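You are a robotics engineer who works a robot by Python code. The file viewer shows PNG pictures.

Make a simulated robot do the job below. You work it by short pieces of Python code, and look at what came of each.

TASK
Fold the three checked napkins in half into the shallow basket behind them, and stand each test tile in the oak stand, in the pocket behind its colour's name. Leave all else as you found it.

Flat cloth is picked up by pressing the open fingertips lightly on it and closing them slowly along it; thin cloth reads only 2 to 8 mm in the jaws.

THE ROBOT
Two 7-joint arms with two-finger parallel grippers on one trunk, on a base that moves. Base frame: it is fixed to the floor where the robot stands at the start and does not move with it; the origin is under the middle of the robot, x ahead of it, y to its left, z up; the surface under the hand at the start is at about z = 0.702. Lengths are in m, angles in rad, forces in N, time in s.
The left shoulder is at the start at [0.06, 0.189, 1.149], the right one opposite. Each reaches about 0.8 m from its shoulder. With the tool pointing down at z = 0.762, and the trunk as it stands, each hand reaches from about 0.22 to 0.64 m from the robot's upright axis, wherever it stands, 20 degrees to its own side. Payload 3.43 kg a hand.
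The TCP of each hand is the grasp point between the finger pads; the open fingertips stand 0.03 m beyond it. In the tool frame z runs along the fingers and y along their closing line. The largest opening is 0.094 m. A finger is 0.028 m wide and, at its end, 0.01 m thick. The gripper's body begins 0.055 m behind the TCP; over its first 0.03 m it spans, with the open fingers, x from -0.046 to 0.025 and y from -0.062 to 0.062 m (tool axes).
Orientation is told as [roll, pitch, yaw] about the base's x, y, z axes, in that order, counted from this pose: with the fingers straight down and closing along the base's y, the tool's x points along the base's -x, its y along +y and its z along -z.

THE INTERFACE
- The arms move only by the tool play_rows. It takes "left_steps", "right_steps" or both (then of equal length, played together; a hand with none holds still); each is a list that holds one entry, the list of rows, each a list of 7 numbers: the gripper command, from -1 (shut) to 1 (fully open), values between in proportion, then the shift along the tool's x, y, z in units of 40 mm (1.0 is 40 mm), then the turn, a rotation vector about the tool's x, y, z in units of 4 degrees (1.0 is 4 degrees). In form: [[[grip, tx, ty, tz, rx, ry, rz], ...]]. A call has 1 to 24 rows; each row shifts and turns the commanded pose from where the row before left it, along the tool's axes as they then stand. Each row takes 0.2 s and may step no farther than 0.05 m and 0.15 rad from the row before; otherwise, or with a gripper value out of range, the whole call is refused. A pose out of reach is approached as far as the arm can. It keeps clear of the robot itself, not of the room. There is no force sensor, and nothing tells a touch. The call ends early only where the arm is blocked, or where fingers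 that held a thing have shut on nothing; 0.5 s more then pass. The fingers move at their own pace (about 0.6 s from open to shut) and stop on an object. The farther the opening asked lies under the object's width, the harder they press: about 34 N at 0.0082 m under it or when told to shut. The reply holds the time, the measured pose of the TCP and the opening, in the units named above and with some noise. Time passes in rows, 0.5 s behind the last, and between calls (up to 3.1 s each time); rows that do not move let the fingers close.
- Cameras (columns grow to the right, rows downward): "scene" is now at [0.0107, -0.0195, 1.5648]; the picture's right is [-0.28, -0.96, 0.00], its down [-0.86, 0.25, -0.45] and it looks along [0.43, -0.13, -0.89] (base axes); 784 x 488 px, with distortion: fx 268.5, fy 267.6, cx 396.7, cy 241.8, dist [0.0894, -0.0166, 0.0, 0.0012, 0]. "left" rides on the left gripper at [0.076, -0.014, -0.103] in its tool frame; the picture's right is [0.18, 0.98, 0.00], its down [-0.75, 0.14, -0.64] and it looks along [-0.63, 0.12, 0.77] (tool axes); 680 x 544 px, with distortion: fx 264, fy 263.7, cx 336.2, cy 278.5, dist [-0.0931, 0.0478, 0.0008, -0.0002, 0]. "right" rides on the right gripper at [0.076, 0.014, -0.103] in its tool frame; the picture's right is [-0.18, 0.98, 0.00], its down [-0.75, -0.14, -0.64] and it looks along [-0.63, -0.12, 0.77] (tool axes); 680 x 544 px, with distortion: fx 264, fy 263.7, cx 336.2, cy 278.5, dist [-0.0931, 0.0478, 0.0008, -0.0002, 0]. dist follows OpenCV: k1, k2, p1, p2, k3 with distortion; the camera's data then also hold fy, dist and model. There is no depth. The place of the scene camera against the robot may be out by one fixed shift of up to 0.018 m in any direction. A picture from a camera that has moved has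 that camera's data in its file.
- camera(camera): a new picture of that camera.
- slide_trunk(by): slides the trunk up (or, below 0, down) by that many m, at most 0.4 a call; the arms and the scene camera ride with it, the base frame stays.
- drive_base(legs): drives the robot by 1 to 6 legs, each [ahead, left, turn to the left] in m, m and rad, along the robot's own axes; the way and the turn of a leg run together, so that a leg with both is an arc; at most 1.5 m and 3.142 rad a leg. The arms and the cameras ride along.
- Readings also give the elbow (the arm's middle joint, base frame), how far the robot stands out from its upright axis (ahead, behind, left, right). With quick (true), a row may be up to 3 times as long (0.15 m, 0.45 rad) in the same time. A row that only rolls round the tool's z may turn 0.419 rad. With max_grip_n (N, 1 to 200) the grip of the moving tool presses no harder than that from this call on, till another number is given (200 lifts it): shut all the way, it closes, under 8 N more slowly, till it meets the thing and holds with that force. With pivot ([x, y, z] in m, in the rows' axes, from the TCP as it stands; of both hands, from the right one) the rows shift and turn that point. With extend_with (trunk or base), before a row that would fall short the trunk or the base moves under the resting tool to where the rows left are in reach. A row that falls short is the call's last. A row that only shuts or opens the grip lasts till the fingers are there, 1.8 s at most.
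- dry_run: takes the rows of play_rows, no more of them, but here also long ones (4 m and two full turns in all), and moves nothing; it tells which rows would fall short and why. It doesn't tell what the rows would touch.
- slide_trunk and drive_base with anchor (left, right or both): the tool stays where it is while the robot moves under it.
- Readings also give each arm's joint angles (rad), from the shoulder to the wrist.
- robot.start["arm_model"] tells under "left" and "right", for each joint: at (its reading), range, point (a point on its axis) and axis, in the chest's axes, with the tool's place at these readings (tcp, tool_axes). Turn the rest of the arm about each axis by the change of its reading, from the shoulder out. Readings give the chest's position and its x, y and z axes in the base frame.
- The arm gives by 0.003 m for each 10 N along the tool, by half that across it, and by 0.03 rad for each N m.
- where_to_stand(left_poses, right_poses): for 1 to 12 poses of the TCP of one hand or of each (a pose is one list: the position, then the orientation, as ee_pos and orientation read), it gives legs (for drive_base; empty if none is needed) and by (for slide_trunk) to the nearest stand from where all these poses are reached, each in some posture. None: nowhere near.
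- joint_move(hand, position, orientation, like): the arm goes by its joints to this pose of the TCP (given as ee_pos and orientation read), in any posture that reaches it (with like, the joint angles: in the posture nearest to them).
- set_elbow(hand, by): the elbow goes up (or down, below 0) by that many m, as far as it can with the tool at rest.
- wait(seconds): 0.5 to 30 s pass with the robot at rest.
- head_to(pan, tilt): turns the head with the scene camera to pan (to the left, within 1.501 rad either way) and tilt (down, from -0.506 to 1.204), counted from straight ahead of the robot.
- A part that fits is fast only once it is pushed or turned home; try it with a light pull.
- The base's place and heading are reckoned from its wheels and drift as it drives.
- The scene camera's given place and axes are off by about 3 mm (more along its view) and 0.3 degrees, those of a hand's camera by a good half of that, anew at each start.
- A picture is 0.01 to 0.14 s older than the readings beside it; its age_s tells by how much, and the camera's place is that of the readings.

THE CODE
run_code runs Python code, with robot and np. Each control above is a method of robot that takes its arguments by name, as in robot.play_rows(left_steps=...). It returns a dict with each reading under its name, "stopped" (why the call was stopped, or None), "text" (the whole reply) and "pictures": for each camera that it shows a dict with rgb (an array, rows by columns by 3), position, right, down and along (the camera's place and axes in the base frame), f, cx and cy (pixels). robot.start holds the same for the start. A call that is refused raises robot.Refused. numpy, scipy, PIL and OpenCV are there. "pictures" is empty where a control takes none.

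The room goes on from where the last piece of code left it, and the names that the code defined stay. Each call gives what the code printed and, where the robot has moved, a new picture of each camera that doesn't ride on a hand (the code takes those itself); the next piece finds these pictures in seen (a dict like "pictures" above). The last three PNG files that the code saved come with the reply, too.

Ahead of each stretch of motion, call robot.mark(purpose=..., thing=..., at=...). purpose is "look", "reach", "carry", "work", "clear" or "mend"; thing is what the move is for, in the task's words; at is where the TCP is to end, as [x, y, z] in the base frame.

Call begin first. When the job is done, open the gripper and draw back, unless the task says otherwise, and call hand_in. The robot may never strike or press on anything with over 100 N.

Request:
begin()

```text
The code runs in /workdir/runs/start0.
clock: 0.0
left_ee_pos: [0.4455, 0.1737, 0.9644]
left_orientation: [0.002, -0.004, 0.007]
left_opening: 0.094
left_joint angles: [-0.04, 0.447, 0.351, 1.766, -0.003, 0.574, 0.051]
left_elbow: [0.2661, 0.18, 1.3781]
right_ee_pos: [0.388, -0.1352, 0.8845]
right_orientation: [0.0, 0.007, 0.007]
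right_opening: 0.094
right_joint angles: [-0.162, 0.539, 0.442, 1.916, 0.002, 0.251, 0.154]
right_elbow: [0.2901, -0.151, 1.3451]
trunk travel left (down, up): [-0.721, 0.269]
robot x, y, heading: [0.0015, -0.0, 0.003]
stands out: [0.49, 0.23, 0.26, 0.26]
chest position: [0.0018, 0.0002, 1.148]
chest axes: [[1.0, 0.0, -0.0018], [0.0, 1.0, -0.0001], [0.0018, 0.0001, 1.0]]
head pan, tilt: [-0.283, 1.105]
at 0 s; pictures: scene
```

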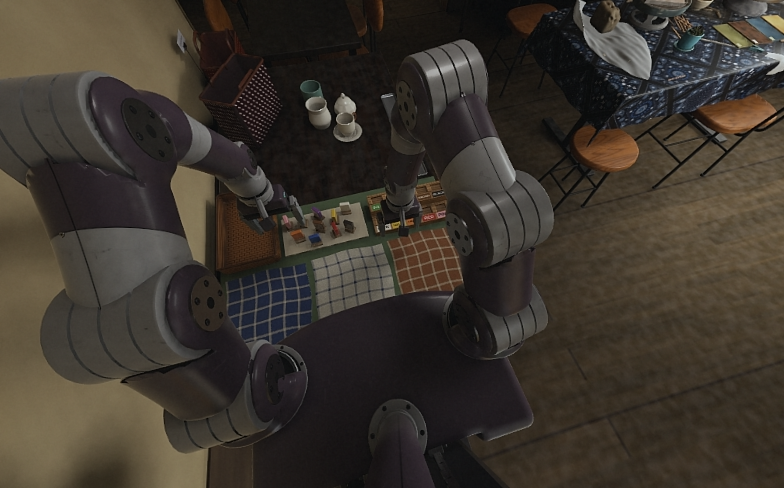

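```python
from PIL import Image
import cv2, os, json
print(robot.start.keys())
print(robot.start['arm_model'])
def save(p,name,scale=1,crop=None):
    im=Image.fromarray(np.asarray(p['rgb']).astype(np.uint8))
    if crop: im=im.crop(crop)
    if scale!=1: im=im.resize((int(im.width*scale),int(im.height*scale)),Image.LANCZOS)
    im.save(name)
P={}
for c in ['scene','left','right']:
    r=robot.camera(camera=c)
    P[c]=r['pictures'][c]
    print({k:v for k,v in P[c].items() if k!='rgb'})
save(P['scene'],'s.png',4,(200,160,500,350))
save(P['left'],'l.png',2)
save(P['right'],'r.png',2)
```

```text
dict_keys(['stopped', 'text', 'clock', 'left_ee_pos', 'left_orientation', 'left_opening', 'left_joint angles', 'left_elbow', 'right_ee_pos', 'right_orientation', 'right_opening', 'right_joint angles', 'right_elbow', 'trunk travel left (down, up)', 'robot x, y, heading', 'stands out', 'chest position', 'chest axes', 'head pan, tilt', 'pictures', 'arm_model'])
{'left': {'at': [-0.04084, 0.44593, 0.35011, 1.76645, -0.00279, 0.57439, 0.04974], 'range': [[-2.25147, 2.25147], [-0.31416, 2.70526], [-0.45379, 1.65806], [0.03491, 2.56563], [-2.86234, 2.86234], [-2.00713, 0.95993], [-3.00197, 3.00197]], 'point': [[0.0581, 0.1887, -0.0995], [0.058, 0.1887, 0.0005], [0.1261, 0.1859, 0.1439], [0.2636, 0.1802, 0.2304], [0.34, 0.1771, 0.1771], [0.4408, 0.173, 0.0233], [0.4413, 0.1731, -0.0467]], 'axis': [[-0.0018, -0.0001, 1.0], [0.0409, 0.9992, 0.0002], [0.0409, 0.9992, 0.0002], [0.0409, 0.9992, 0.0002], [-0.5483, 0.0223, 0.836], [0.0432, 0.9991, 0.0017], [-0.0065, -0.0014, 1.0]], 'slides': [False, False, False, False, False, False, False], 'tcp': [0.4422, 0.1733, -0.1817], 'tool_axes': [[-1.0, -0.0067, -0.0065], [-0.0067, 1.0, 0.0014], [0.0065, 0.0014, -1.0]]}, 'right': {'at': [-0.16214, 0.53913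, 0.44104, 1.9155, 0.00227, 0.25185, 0.15359], 'range': [[-2.25147, 2.25147], [-0.31416, 2.70526], [-0.45379, 1.65806], [0.03491, 2.56563], [-2.86234, 2.86234], [-2.00713, 0.95993], [-3.00197, 3.00197]], 'point': [[0.0581, -0.189, -0.0995], [0.058, -0.189, 0.0005], [0.1382, -0.1758, 0.1369], [0.2872, -0.1514, 0.1967], [0.3414, -0.1426, 0.1213], [0.3859, -0.1353, -0.057], [0.3856, -0.1354, -0.127]], 'axis': [[0.0018, 0.0001, -1.0], [-0.1614, 0.9869, -0.0002], [-0.1614, 0.9869, -0.0002], [-0.1614, 0.9869, -0.0002], [0.2419, 0.0394, -0.9695], [-0.1592, 0.9872, 0.0004], [-0.0043, -0.0003, -1.0]], 'slides': [False, False, False, False, False, False, False], 'tcp': [0.385, -0.1354, -0.262], 'tool_axes': [[-1.0, -0.0063, 0.0043], [-0.0063, 1.0, -0.0003], [-0.0043, -0.0003, -1.0]]}}
{'position': array([ 0.0107, -0.0195,  1.5648]), 'right': array([-2.787e-01, -9.604e-01,  6.000e-04]), 'down': array([-0.859 ,  0.249 , -0.4473]), 'along': array([ 0.4294, -0.1252, -0.8944]), 'f': 268.5, 'cx': 396.7, 'cy': 241.8, 'fy': 267.6, 'dist': array([ 0.0894, -0.0166,  0.    ,  0.0012,  0.    ]), 'model': 'radial', 'age_s': 0.118}
{'position': array([0.3696, 0.158 , 1.0666]), 'right': array([-1.917e-01,  9.815e-01, -3.000e-04]), 'down': array([0.7504, 0.1468, 0.6446]), 'along': array([ 0.6327,  0.1233, -0.7646]), 'f': 264.0, 'cx': 336.2, 'cy': 278.5, 'fy': 263.7, 'dist': array([-0.0931,  0.0478,  0.0008, -0.0002,  0.    ]), 'model': 'radial', 'age_s': 0.099}
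{'position': array([ 0.3128, -0.1213,  0.987 ]), 'right': array([ 0.1767,  0.9842, -0.0026]), 'down': array([ 0.7596, -0.1347,  0.6364]), 'along': array([ 0.626 , -0.1145, -0.7714]), 'f': 264.0, 'cx': 336.2, 'cy': 278.5, 'fy': 263.7, 'dist': array([-0.0931,  0.0478,  0.0008, -0.0002,  0.    ]), 'model': 'radial', 'age_s': 0.094}
at 0 s; pictures: s.png, l.png, r.png
```

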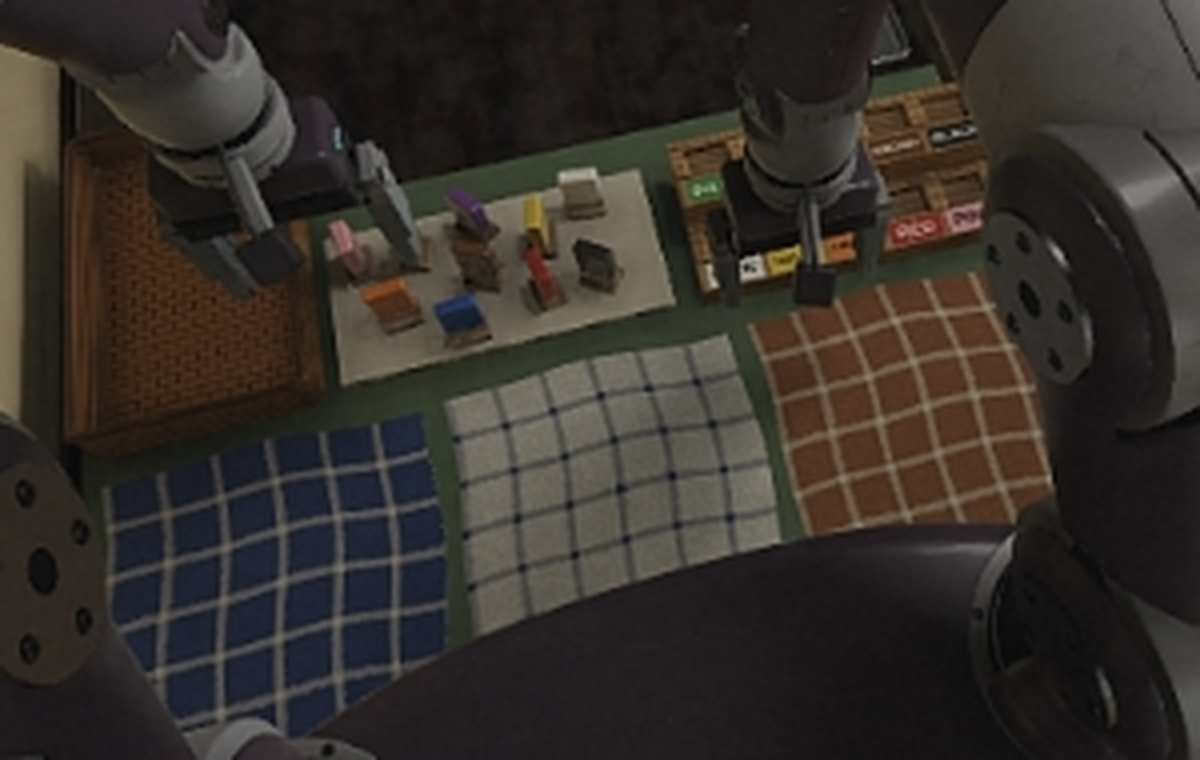

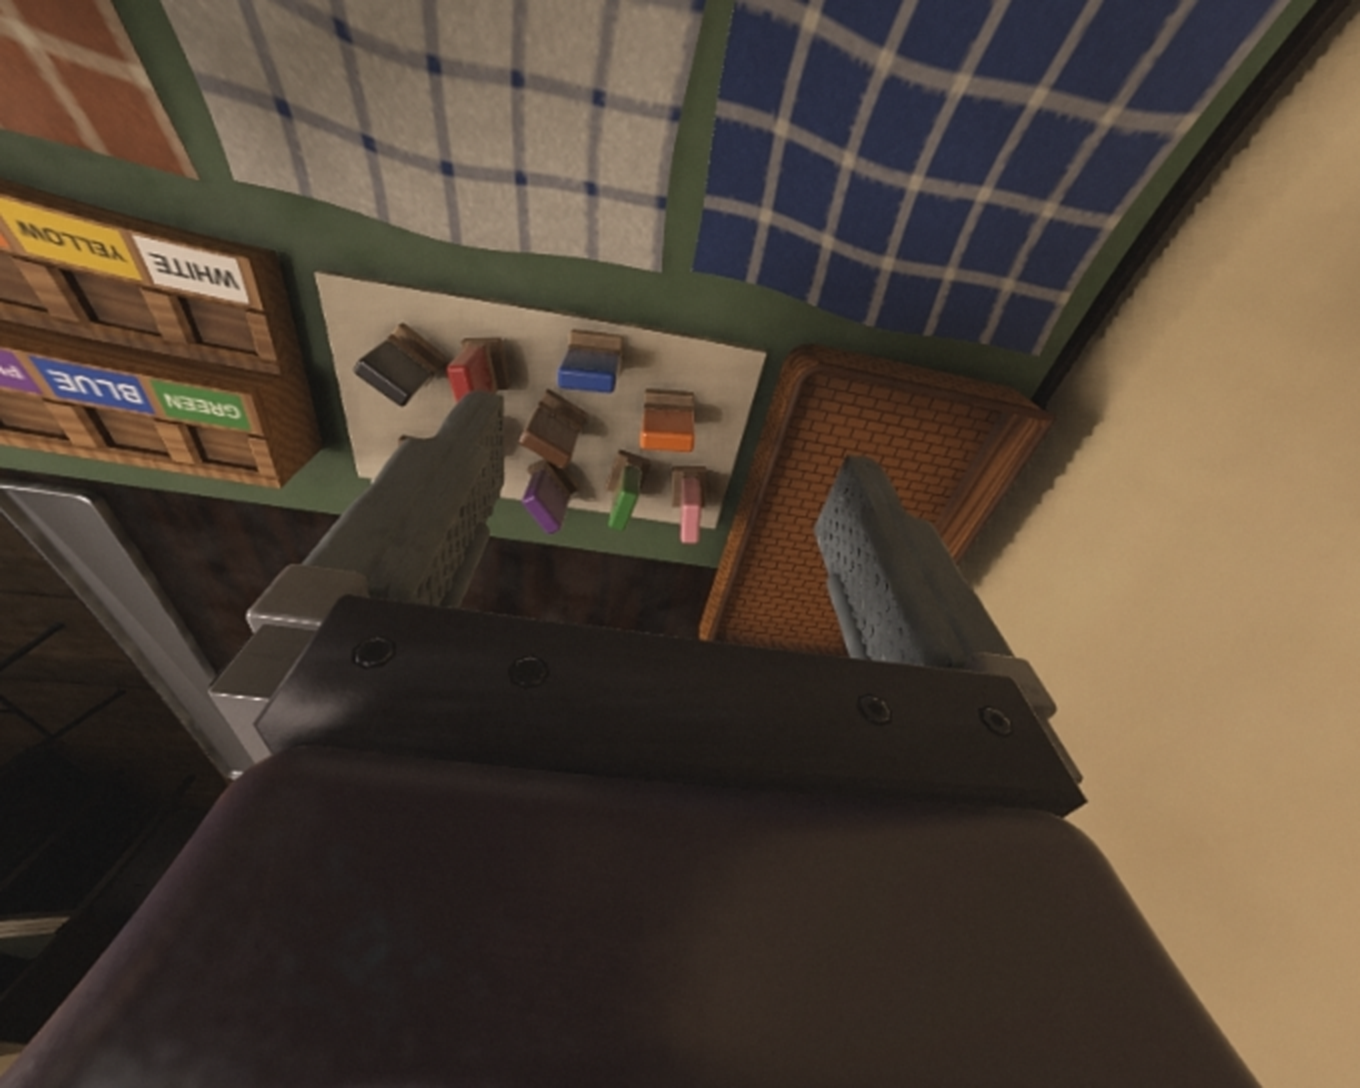

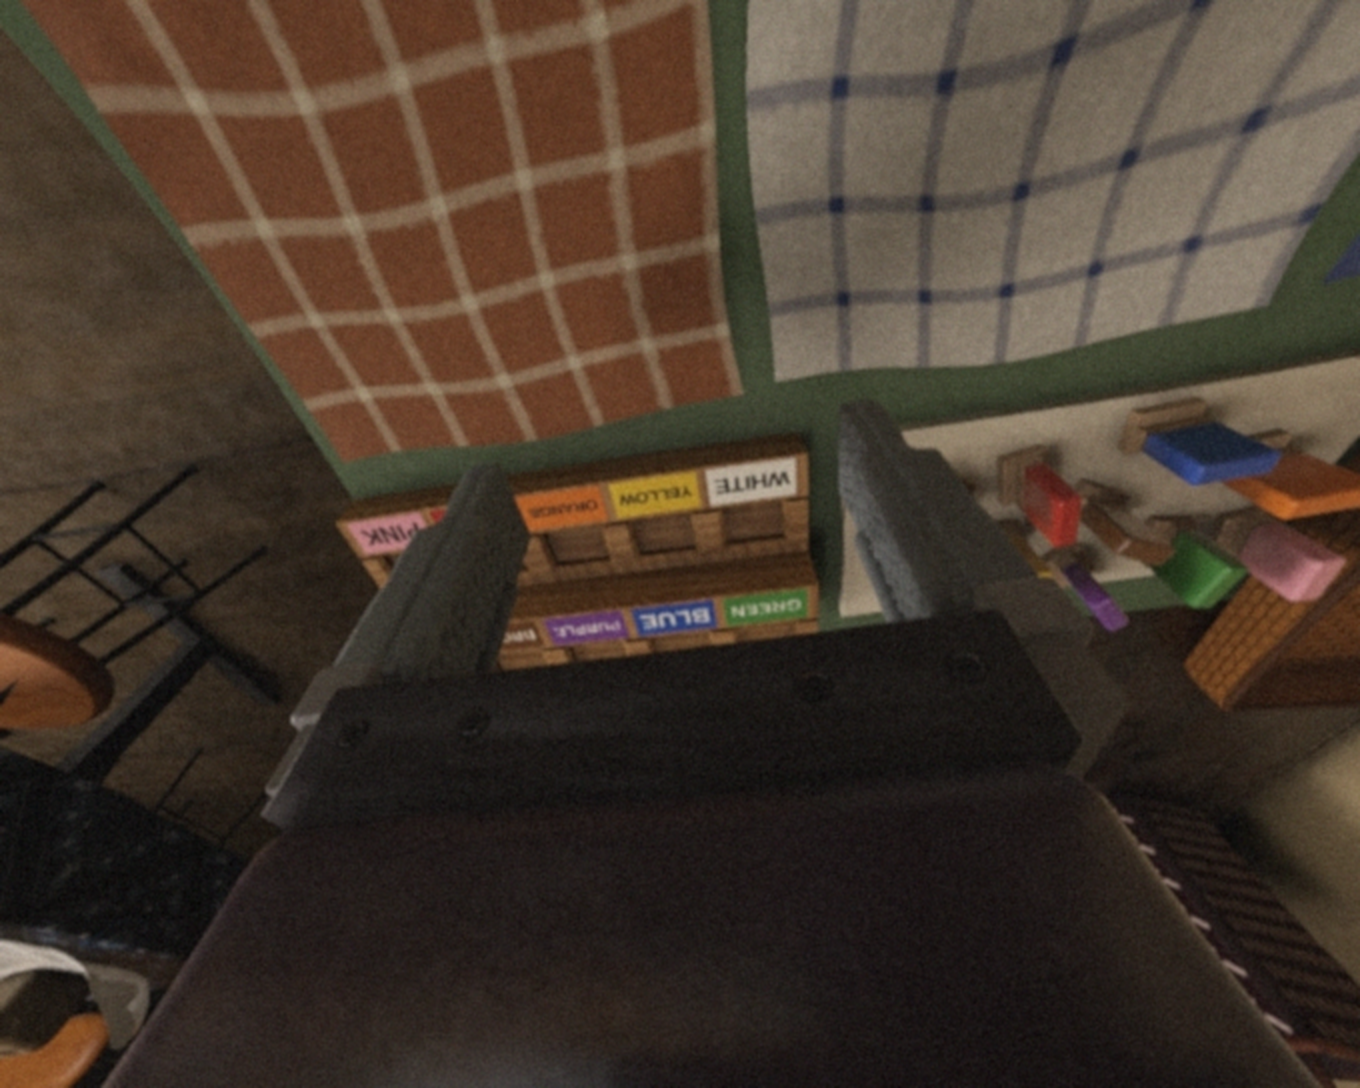

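```python
from scipy.spatial.transform import Rotation as Rot
def Kd(p):
    return np.array([[p['f'],0,p['cx']],[0,p['fy'],p['cy']],[0,0,1.]]), np.array(p['dist'],float)
def Rc(p):
    R=np.array([p['right'],p['down'],p['along']],float)
    u,s,vt=np.linalg.svd(R); return u@vt
def proj(p,X):
    X=np.asarray(X,float); sh=X.shape[:-1]
    Xc=(X.reshape(-1,3)-p['position'])@Rc(p).T
    K,d=Kd(p)
    z=Xc[:,2]
    x=Xc[:,0]/z; y=Xc[:,1]/z
    r2=x*x+y*y
    rad=1+d[0]*r2+d[1]*r2**2+d[4]*r2**3
    xd=x*rad+2*d[2]*x*y+d[3]*(r2+2*x*x)
    yd=y*rad+d[2]*(r2+2*y*y)+2*d[3]*x*y
    uv=np.stack([K[0,0]*xd+K[0,2],K[1,1]*yd+K[1,2]],-1)
    uv[(z<=0.005)|(r2>4.2)]=-1e4
    return uv.reshape(sh+(2,))
def ray(p,uv):
    K,d=Kd(p)
    xy=cv2.undistortPointsIter(np.array([[uv]],float),K,d,None,None,(cv2.TERM_CRITERIA_COUNT|cv2.TERM_CRITERIA_EPS,100,1e-9))[0,0]
    v=Rc(p).T@np.array([xy[0],xy[1],1]); return v/np.linalg.norm(v)
def onz(p,uv,z):
    v=ray(p,uv); t=(z-p['position'][2])/v[2]; return p['position']+t*v
def tri(obs):
    A=np.zeros((3,3));b=np.zeros(3)
    for p,uv in obs:
        v=ray(p,uv);M=np.eye(3)-np.outer(v,v);A+=M;b+=M@p['position']
    X=np.linalg.solve(A,b)
    return X,[np.round(proj(p,X)-np.array(uv),1) for p,uv in obs]
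def ortho(p,z,xr,yr,res=0.001,grid=0.05,name=None,gain=1.0):
    xs=np.arange(xr[1],xr[0],-res); ys=np.arange(yr[1],yr[0],-res)
    XX,YY=np.meshgrid(xs,ys,indexing='ij')
    uv=proj(p,np.stack([XX,YY,np.full_like(XX,z)],-1)).astype(np.float32)
    im=cv2.remap(np.asarray(p['rgb']).astype(np.uint8),uv[...,0],uv[...,1],cv2.INTER_CUBIC)
    im=np.clip(im.astype(float)*gain,0,255).astype(np.uint8)
    if grid:
        ov=im.copy()
        for x in np.arange(np.ceil(xr[0]/grid)*grid,xr[1],grid):
            r=int(round((xr[1]-x)/res)); cv2.line(ov,(0,r),(im.shape[1],r),(0,255,255),1)
        for y in np.arange(np.ceil(yr[0]/grid)*grid,yr[1],grid):
            c=int(round((yr[1]-y)/res)); cv2.line(ov,(c,0),(c,im.shape[0]),(0,255,255),1)
        im=cv2.addWeighted(im,0.75,ov,0.25,0)
        for x in np.arange(np.ceil(xr[0]/grid)*grid,xr[1],grid):
            r=int(round((xr[1]-x)/res)); cv2.putText(im,'%.2f'%x,(2,r-2),0,0.4,(255,255,0),1)
        for y in np.arange(np.ceil(yr[0]/grid)*grid,yr[1],grid):
            c=int(round((yr[1]-y)/res)); cv2.putText(im,'%.2f'%y,(c+2,12),0,0.4,(255,255,0),1)
    if name: Image.fromarray(im).save(name)
    return im
for c in P: ortho(P[c],0.702,(0.1,0.75),(-0.45,0.55),0.0008,name='o_%s.png'%c,gain=1.4)
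```

```text
at 0 s; pictures: o_scene.png, o_left.png, o_right.png
```

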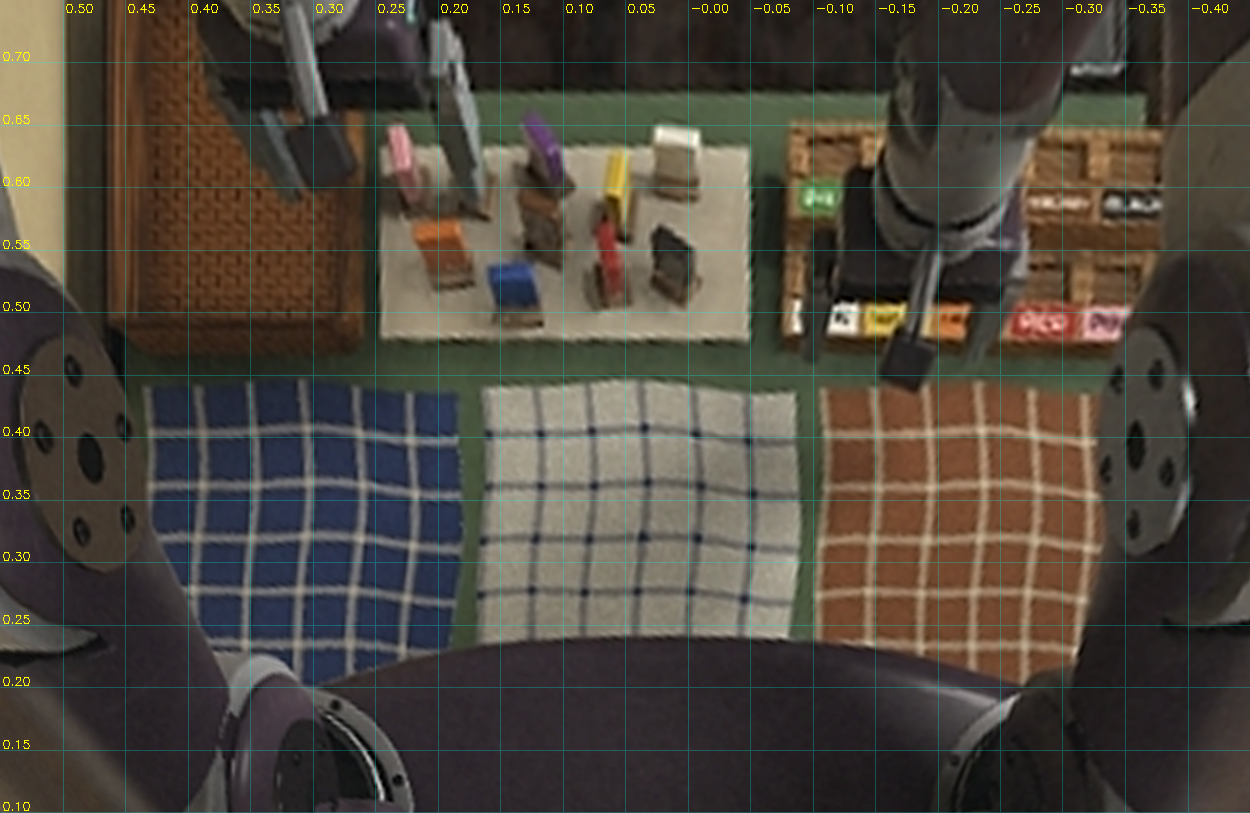

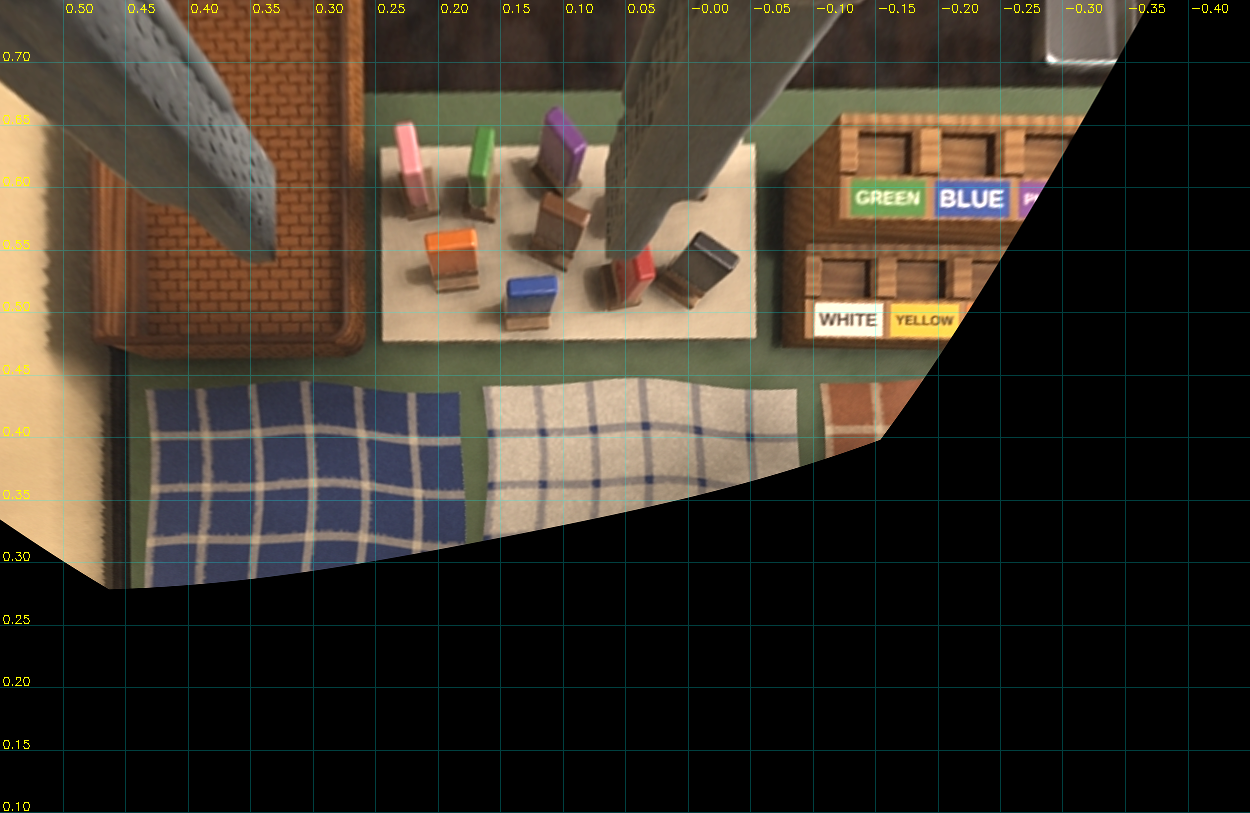

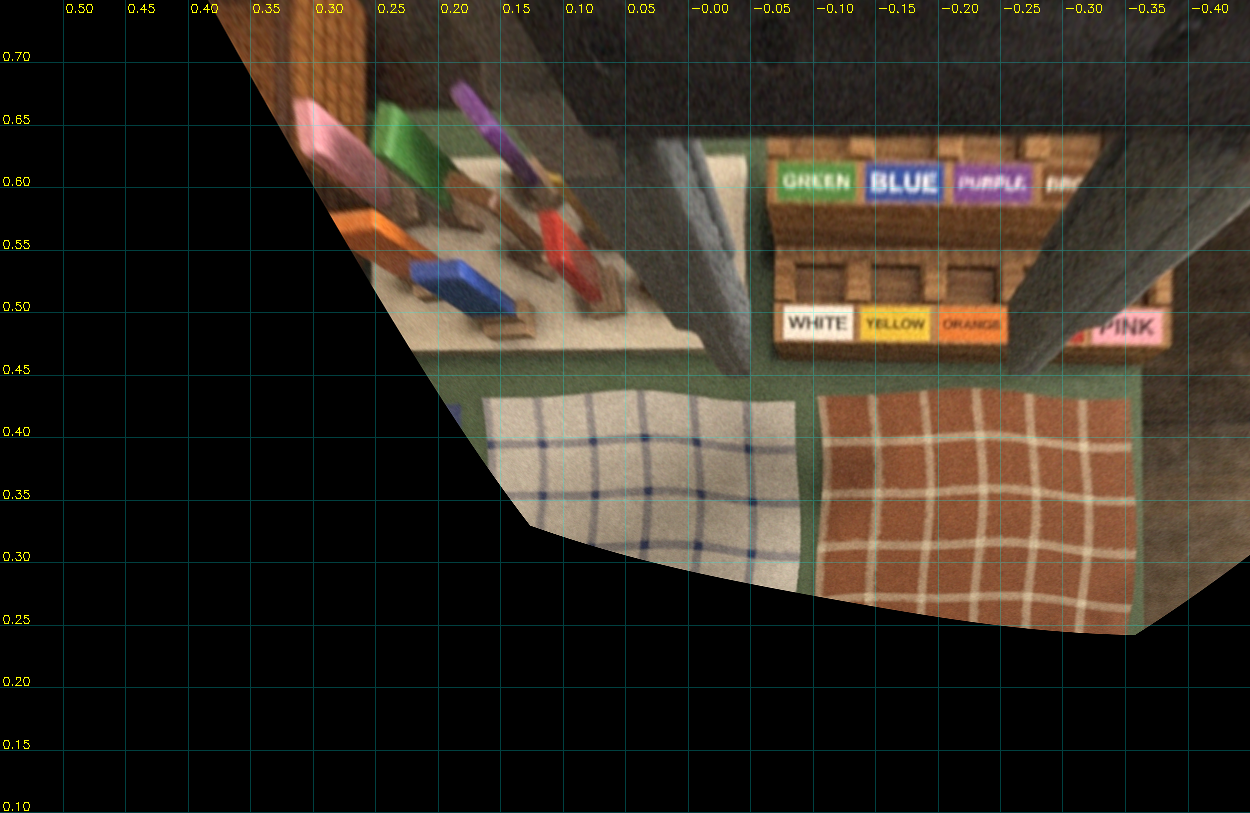

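```python
def zoom(p,box,s,name,gain=1.0,step=10,marks=()):
    x0,y0,x1,y1=box
    im=np.asarray(p['rgb']).astype(np.float32)
    M=np.array([[s,0,-x0*s],[0,s,-y0*s]],float)
    o=cv2.warpAffine(im,M,(int((x1-x0)*s),int((y1-y0)*s)),flags=cv2.INTER_CUBIC)
    o=np.clip(255*(np.clip(o,0,255)/255)**(1/gain),0,255).astype(np.uint8)
    if step:
        for x in range(int(np.ceil(x0/step))*step,x1,step):
            c=int((x-x0)*s); cv2.line(o,(c,0),(c,8),(255,255,0),1); cv2.putText(o,str(x),(c-10,20),0,0.35,(255,255,0),1)
        for y in range(int(np.ceil(y0/step))*step,y1,step):
            r=int((y-y0)*s); cv2.line(o,(0,r),(8,r),(255,255,0),1); cv2.putText(o,str(y),(10,r+4),0,0.35,(255,255,0),1)
    for m in marks:
        m=np.asarray(m,float)
        uv=proj(p,m); q=((uv-[x0,y0])*s)
        if m.ndim==1: cv2.circle(o,tuple(int(round(a)) for a in q),3,(0,255,255),1)
        else: cv2.polylines(o,[np.round(q).astype(np.int32)],False,(0,255,255),1)
    if name: Image.fromarray(o).save(name)
    return o
zoom(P['scene'],(170,0,420,300),4,'a.png',1.6)
zoom(P['scene'],(150,280,600,488),3,'b.png',1.8,20)
zoom(P['left'],(330,130,570,340),5,'c.png',1.3)
```

```text
at 0 s; pictures: a.png, b.png, c.png
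```

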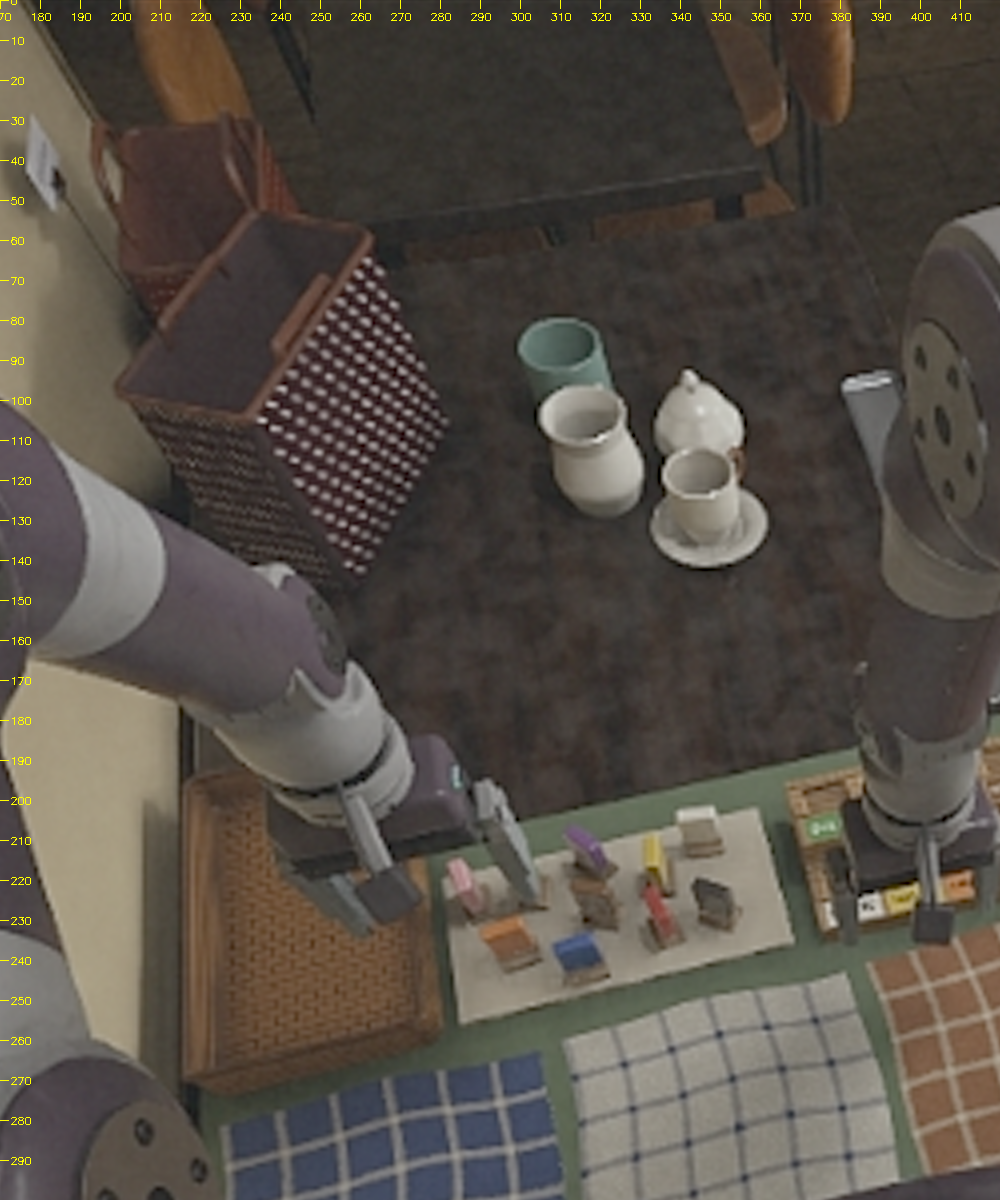

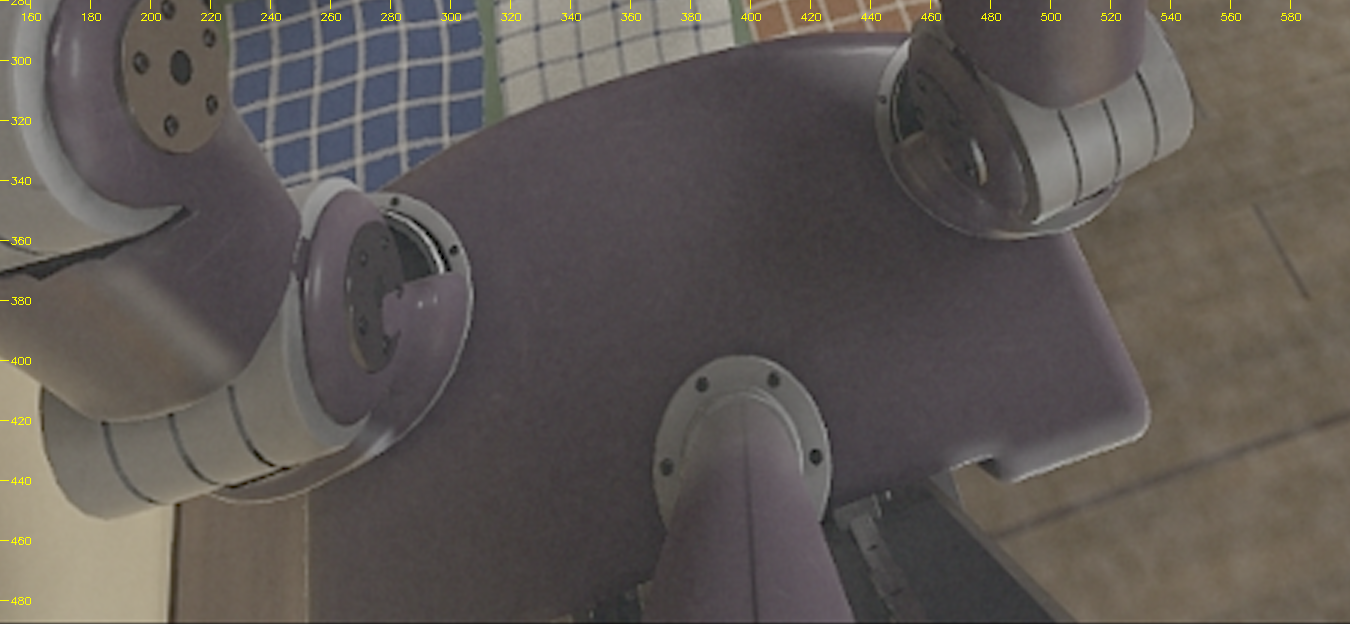

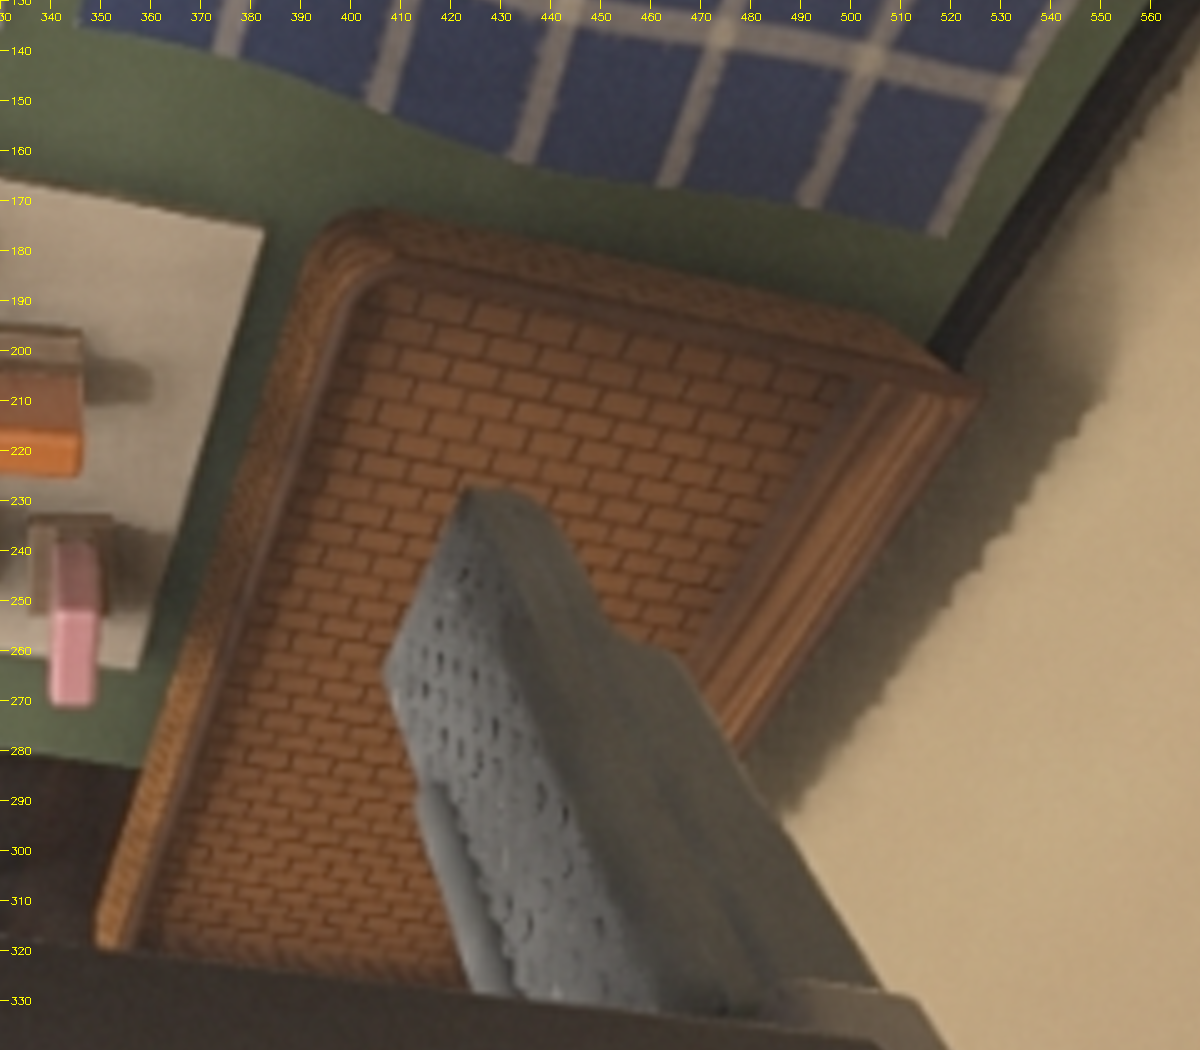

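```python
np.set_printoptions(precision=4,suppress=True,linewidth=160)
S,L,R_=P['scene'],P['left'],P['right']
print('wall/floor',onz(S,(208.5,450),0),onz(S,(207,485),0))
print('table left edge',onz(L,(522,203),0.702),onz(L,(569,132),0.702),onz(S,(214,180),0.702),onz(S,(217,180),0.702))
print('rim near-left',tri([(L,(526,208)),(S,(215.2,270))]))
print('paper corner',tri([(L,(382.7,175.5)),(S,(285.2,255.6))]))
print('blue corner',tri([(L,(519,177)),(S,(225.4,281.5))]))
for z in (0.72,0.73,0.74,0.75):
    print(z,onz(L,(526,208),z),onz(S,(215.2,270),z),onz(S,(216.5,196),z))
zoom(P['scene'],(205,180,300,290),9,'a.png',1.6)
zoom(P['right'],(480,160,680,380),5,'b.png',1.6)
```

```text
wall/floor [-0.0056  0.8611  0.    ] [-0.1264  0.8601  0.    ]
table left edge [0.4716 0.4624 0.702 ] [0.3756 0.4598 0.702 ] [0.8825 0.4685 0.702 ] [0.8798 0.4579 0.702 ]
rim near-left (array([0.467 , 0.4405, 0.7428]), [array([0.6, 1.4]), array([0.6, 0.4])])
paper corner (array([0.4721, 0.2401, 0.718 ]), [array([-0.1,  0. ]), array([-0.,  0.])])
blue corner (array([0.4377, 0.431 , 0.707 ]), [array([0.5, 0.6]), array([0.4, 0.2])])
0.72 [0.4721 0.4581 0.72  ] [0.4816 0.4551 0.72  ] [0.7849 0.4506 0.72  ]
0.73 [0.4692 0.4494 0.73  ] [0.476  0.4495 0.73  ] [0.7758 0.445  0.73  ]
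0.74 [0.4662 0.4408 0.74  ] [0.4705 0.4438 0.74  ] [0.7666 0.4395 0.74  ]
0.75 [0.4632 0.4321 0.75  ] [0.4649 0.4382 0.75  ] [0.7574 0.4339 0.75  ]
at 0 s; pictures: a.png, b.png
```

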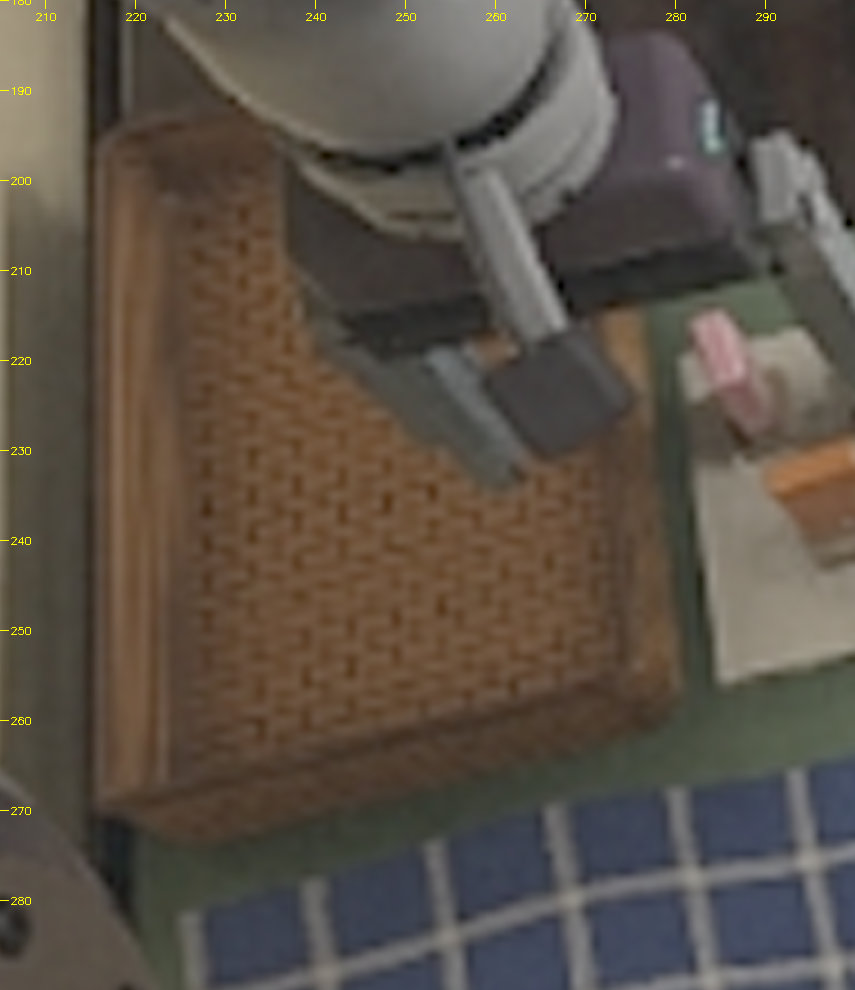

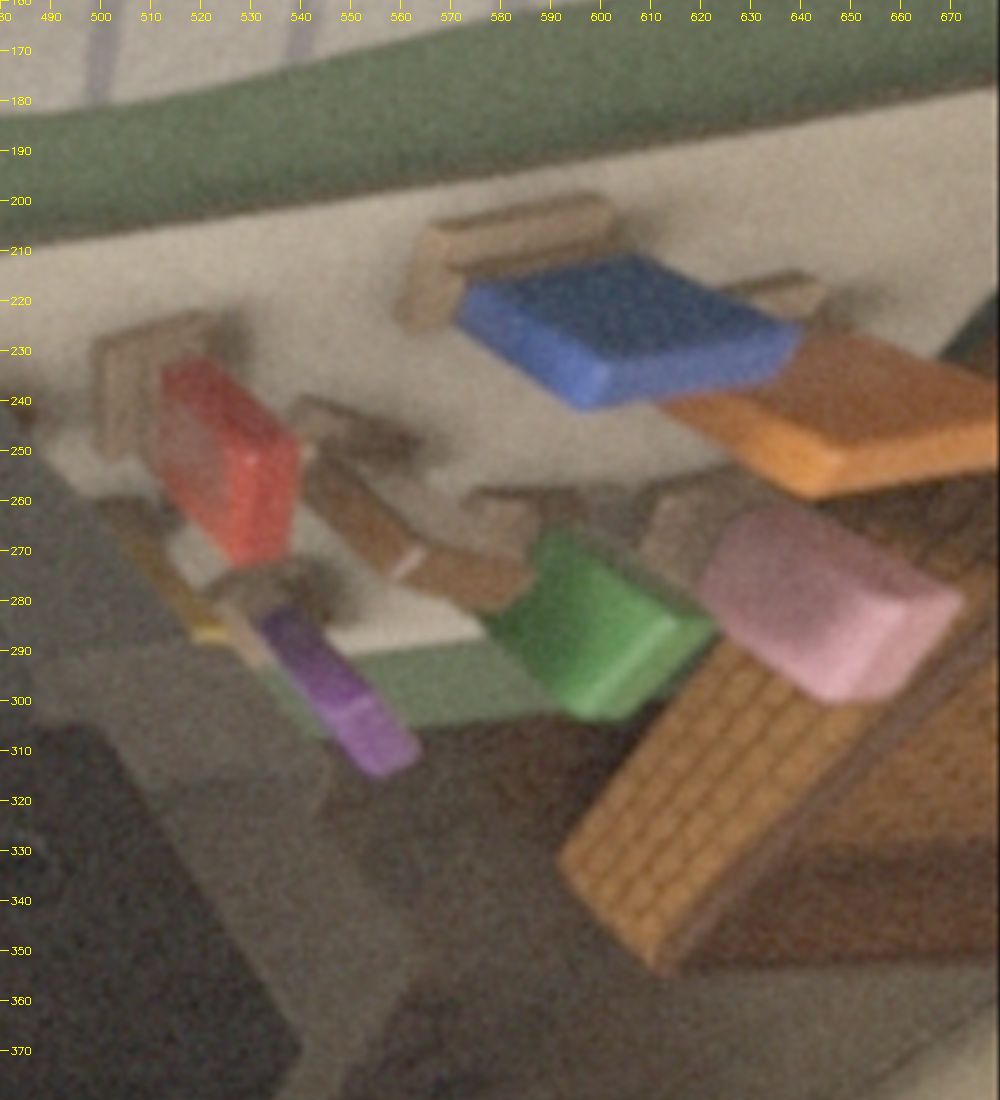

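```python
for name,kw in [
 ('far L',dict(left_poses=[[0.75,0.19,0.74,0,0,0]])),
 ('far L2',dict(left_poses=[[0.85,0.19,0.74,0,0,0]])),
 ('far L3',dict(left_poses=[[0.95,0.19,0.74,0,0,0]])),
 ('far L4',dict(left_poses=[[0.8,0.6,0.74,0,0,0]])),
 ('far R',dict(right_poses=[[0.695,0.30,0.74,0,0,0]])),
 ('both',dict(left_poses=[[0.535,0.30,0.74,0,0,0],[0.535,0.41,0.86,0,0,0]],right_poses=[[0.695,0.30,0.74,0,0,3.14],[0.695,0.41,0.86,0,0,3.14]])),
 ('both0',dict(left_poses=[[0.535,0.30,0.74,0,0,0],[0.535,0.41,0.86,0,0,0]],right_poses=[[0.695,0.30,0.74,0,0,0],[0.695,0.41,0.86,0,0,0]])),
 ('both rev',dict(right_poses=[[0.535,0.30,0.74,0,0,0],[0.535,0.41,0.86,0,0,0]],left_poses=[[0.695,0.30,0.74,0,0,0],[0.695,0.41,0.86,0,0,0]])),
 ]:
    try:
        r=robot.where_to_stand(**kw); print(name,r['text'])
    except Exception as e: print(name,'ERR',e)
r=robot.camera(camera='left'); print(r['text']); print(r.keys())
```

```text
far L legs: [[0.225, 0.0, 0.0]]
by: -0.1
far L2 legs: [[0.75, -0.45, 0.0], [0.0, 0.0, 0.524]]
by: -0.1
far L3 legs: [[0.9, -0.45, 0.0], [0.0, 0.0, 0.524]]
by: -0.1
far L4 legs: [[0.525, 0.9, 0.0], [0.0, 0.0, -0.262]]
by: -0.1
far R legs: [[0.075, 0.075, 0.0], [0.0, 0.0, 1.047]]
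by: -0.2
both legs: None
by: None
both0 legs: None
by: None
both rev legs: [[0.225, 0.15, 0.0]]
by: 0.0
taken
dict_keys(['stopped', 'text', 'taken', 'pictures'])
at 0 s; pictures: scene
```

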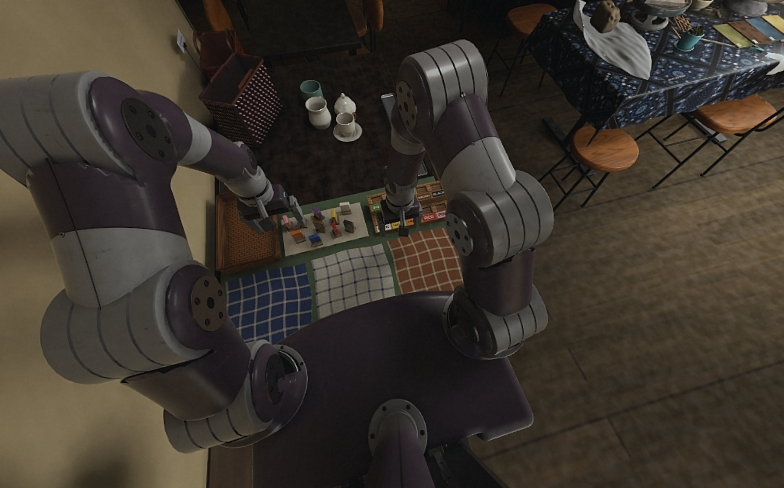

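```python
for uv in [(420,291),(340,309),(280,342),(507,358),(532,420),(487,440),(480,432),(460,439),(505,488),(428,448),(253,445),(253,486),(397,432)]:
    print(uv,onz(S,uv,1.05))
R0=np.diag([-1.,1,-1])
def rpy2R(o): return Rot.from_euler('xyz',o).as_matrix()@R0
def R2rpy(R): return Rot.from_matrix(R@R0).as_euler('xyz')
def Rz(a): return Rot.from_euler('z',a).as_matrix()
AM=robot.start['arm_model']
def fk(h,q):
    m=AM[h]; R=np.eye(3); t=np.zeros(3); pts=[]; axs=[]
    for i in range(7):
        p=np.array(m['point'][i]); a=np.array(m['axis'][i]); a=a/np.linalg.norm(a)
        pts.append(R@p+t); axs.append(R@a)
        Ri=Rot.from_rotvec(a*(q[i]-m['at'][i])).as_matrix()
        t=R@(p-Ri@p)+t; R=R@Ri
    return R@np.array(m['tcp'])+t, R@np.array(m['tool_axes']).T, np.array(pts), np.array(axs)
def ik(h,p,Rt,q0,it=60,qn=None):
    q=np.array(q0,float); rg=np.array(AM[h]['range'])
    for k in range(it):
        x,R,pts,ax=fk(h,q)
        e=np.r_[p-x,0.3*Rot.from_matrix(Rt@R.T).as_rotvec()]
        if np.linalg.norm(e)<2e-4: break
        J=np.vstack([np.cross(ax,x-pts).T,0.3*ax.T])
        w=np.ones(7)
        for _ in range(2):
            Jw=J*w
            dq=w*(Jw.T@np.linalg.solve(Jw@Jw.T+1e-4*np.eye(6),e))
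            bad=((q<=rg[:,0]+0.031)&(dq<0))|((q>=rg[:,1]-0.031)&(dq>0))
            if not bad.any(): break
            w[bad]=0
        dq*=min(1,0.3/np.abs(dq).max())
        q=np.clip(q+dq,rg[:,0]+0.03,rg[:,1]-0.03)
    return q,np.linalg.norm(e)
for h in AM: print(fk(h,robot.start[h+'_joint angles'])[:2])
r=robot.dry_run(left_steps=[[[1,0,0,1,0,0,0]]]); print(r)
```

```text
(420, 291) [ 0.1415 -0.1052  1.05  ]
(340, 309) [0.1509 0.0511 1.05  ]
(280, 342) [0.1245 0.1621 1.05  ]
(507, 358) [-0.0103 -0.2111  1.05  ]
(532, 420) [-0.0979 -0.2063  1.05  ]
(487, 440) [-0.1027 -0.1287  1.05  ]
(480, 432) [-0.0913 -0.1227  1.05  ]
(460, 439) [-0.0911 -0.09    1.05  ]
(505, 488) [-0.1568 -0.1291  1.05  ]
(428, 448) [-0.0881 -0.0397  1.05  ]
(253, 445) [-0.0087  0.2093  1.05  ]
(253, 486) [-0.0552  0.2098  1.05  ]
(397, 432) [-0.0574 -0.0003  1.05  ]
(array([ 0.442 ,  0.1737, -0.1823]), array([[-1.    , -0.0086,  0.0054],
       [-0.0086,  1.    ,  0.0016],
       [-0.0054,  0.0016, -1.    ]]))
(array([ 0.3846, -0.1355, -0.2622]), array([[-1.    , -0.006 , -0.0048],
       [-0.006 ,  1.    , -0.0004],
       [ 0.0048, -0.0004, -1.    ]]))
{'stopped': None, 'text': 'every row is in reach', 'every row is in reach': '', 'pictures': {}}
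at 0 s; pictures: scene
```

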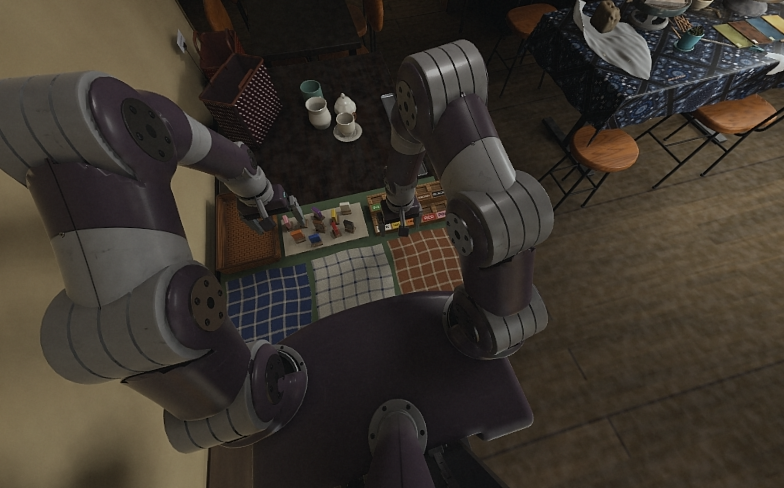

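```python
def caps(h,q):
    x,R,p,ax=fk(h,q)
    T=lambda v:x+R@np.array(v)
    return [(p[0],p[1],.065),(p[1],p[2],.062),(p[2],p[3],.058),(p[3],p[4],.05),(p[4],p[5],.043),(p[5],T([0,0,-0.1]),.042),
            (T([-0.01,-0.04,-0.08]),T([-0.01,0.04,-0.08]),.038),(T([0.076,0,-0.11]),T([0.04,0,-0.15]),.025),(T([0,0,-0.05]),T([0,0,0.02]),.018)]
def segd(a,b,c,d):
    t=np.linspace(0,1,9)[:,None]; A=a+(b-a)*t; B=c+(d-c)*t
    return np.linalg.norm(A[:,None]-B[None],axis=2).min()
def armclear(ql,qr):
    return min(segd(a,b,c,d)-r-s for a,b,r in caps('left',ql) for c,d,s in caps('right',qr))
def tochest(st,p,R):
    bx,by,th,cz=st; M=Rz(-th)
    return M@(np.array(p)-[bx,by,cz]),M@R
def solve(h,st,p,R):
    pc,Rc_=tochest(st,p,R)
    sh=np.array(AM[h]['point'][1]); az=np.arctan2(pc[1]-sh[1],pc[0]-sh[0]); yaw=R2rpy(Rc_)[2]
    sg=1 if h=='left' else -1
    q0=[sg*az,0.6,0.4,1.5,0,0.55,sg*((yaw-az+np.pi)%(2*np.pi)-np.pi)]
    q,e=ik(h,pc,Rc_,q0)
    w=pc-Rc_[:,2]*0.205
    return q,e,np.linalg.norm(w-sh)
res=[]
for bx in (0.05,0.1,0.15):
  for by in (0.0,0.1,0.2):
    for th in (0.3,0.5,0.7,0.9):
        st=(bx,by,th,1.10); c=9;e=0;rl=0;rr=0
        for y,z in ((0.41,0.93),(0.30,0.745)):
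            ql,e1,r1=solve('left',st,[0.525,y,z],rpy2R([0,0,0])); qr,e2,r2=solve('right',st,[0.705,y,z],rpy2R([0,0,np.pi]))
            c=min(c,armclear(ql,qr)); e=max(e,e1,e2); rl=max(rl,r1); rr=max(rr,r2)
        print(st,'clear %.3f err %.3f reach %.3f %.3f'%(c,e,rl,rr))
```

```text
(0.05, 0.0, 0.3, 1.1) clear -0.009 err 0.177 reach 0.522 0.791
(0.05, 0.0, 0.5, 1.1) clear 0.009 err 0.148 reach 0.559 0.752
(0.05, 0.0, 0.7, 1.1) clear 0.039 err 0.121 reach 0.599 0.713
(0.05, 0.0, 0.9, 1.1) clear 0.064 err 0.091 reach 0.638 0.675
(0.05, 0.1, 0.3, 1.1) clear -0.004 err 0.127 reach 0.499 0.722
(0.05, 0.1, 0.5, 1.1) clear 0.025 err 0.098 reach 0.536 0.682
(0.05, 0.1, 0.7, 1.1) clear 0.038 err 0.073 reach 0.573 0.644
(0.05, 0.1, 0.9, 1.1) clear 0.067 err 0.054 reach 0.607 0.607
(0.05, 0.2, 0.3, 1.1) clear 0.016 err 0.083 reach 0.508 0.661
(0.05, 0.2, 0.5, 1.1) clear 0.020 err 0.060 reach 0.544 0.621
(0.05, 0.2, 0.7, 1.1) clear 0.043 err 0.040 reach 0.578 0.584
(0.05, 0.2, 0.9, 1.1) clear 0.063 err 0.043 reach 0.609 0.550
(0.1, 0.0, 0.3, 1.1) clear -0.001 err 0.152 reach 0.477 0.757
(0.1, 0.0, 0.5, 1.1) clear 0.011 err 0.125 reach 0.514 0.719
(0.1, 0.0, 0.7, 1.1) clear 0.048 err 0.095 reach 0.553 0.679
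(0.1, 0.0, 0.9, 1.1) clear 0.057 err 0.071 reach 0.592 0.641
(0.1, 0.1, 0.3, 1.1) clear 0.017 err 0.102 reach 0.451 0.685
(0.1, 0.1, 0.5, 1.1) clear 0.039 err 0.074 reach 0.488 0.646
(0.1, 0.1, 0.7, 1.1) clear 0.042 err 0.053 reach 0.525 0.607
(0.1, 0.1, 0.9, 1.1) clear 0.063 err 0.032 reach 0.559 0.569
(0.1, 0.2, 0.3, 1.1) clear 0.022 err 0.059 reach 0.462 0.620
(0.1, 0.2, 0.5, 1.1) clear 0.030 err 0.038 reach 0.497 0.581
(0.1, 0.2, 0.7, 1.1) clear 0.039 err 0.017 reach 0.531 0.543
(0.1, 0.2, 0.9, 1.1) clear 0.061 err 0.015 reach 0.561 0.508
(0.15, 0.0, 0.3, 1.1) clear 0.013 err 0.130 reach 0.433 0.726
(0.15, 0.0, 0.5, 1.1) clear 0.027 err 0.104 reach 0.469 0.687
(0.15, 0.0, 0.7, 1.1) clear 0.048 err 0.076 reach 0.508 0.648
(0.15, 0.0, 0.9, 1.1) clear 0.068 err 0.055 reach 0.547 0.609
(0.15, 0.1, 0.3, 1.1) clear 0.036 err 0.077 reach 0.404 0.650
(0.15, 0.1, 0.5, 1.1) clear 0.047 err 0.056 reach 0.441 0.611
(0.15, 0.1, 0.7, 1.1) clear 0.051 err 0.033 reach 0.477 0.571
(0.15, 0.1, 0.9, 1.1) clear 0.057 err 0.012 reach 0.511 0.534
(0.15, 0.2, 0.3, 1.1) clear 0.020 err 0.038 reach 0.416 0.581
(0.15, 0.2, 0.5, 1.1) clear 0.036 err 0.016 reach 0.451 0.542
(0.15, 0.2, 0.7, 1.1) clear 0.050 err 0.000 reach 0.484 0.503
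(0.15, 0.2, 0.9, 1.1) clear 0.051 err 0.000 reach 0.513 0.467
at 0 s; pictures: none, as the robot has not moved
```

```python
for uv in [(193,28),(183,8),(203,62),(208,78),(214,130),(208.5,450)]:
    print(uv,onz(S,uv,0),onz(S,uv,0.702))
zoom(S,(130,400,290,488),6,'a.png',1.5)
zoom(S,(140,0,300,130),6,'b.png',2.0)
zoom(R_,(520,300,680,544),4,'c.png',2.0)
```

```text
(193, 28) [3.5339 1.0079 0.    ] [1.9533 0.547  0.702 ]
(183, 8) [3.9088 1.1002 0.    ] [2.16   0.5979 0.702 ]
(203, 62) [2.9807 0.9266 0.    ] [1.6483 0.5022 0.702 ]
(208, 78) [2.7464 0.8899 0.    ] [1.5191 0.4819 0.702 ]
(214, 130) [2.0968 0.8574 0.    ] [1.161 0.464 0.702]
(208.5, 450) [-0.0056  0.8611  0.    ] [0.0017 0.4661 0.702 ]
at 0 s; pictures: a.png, b.png, c.png
```

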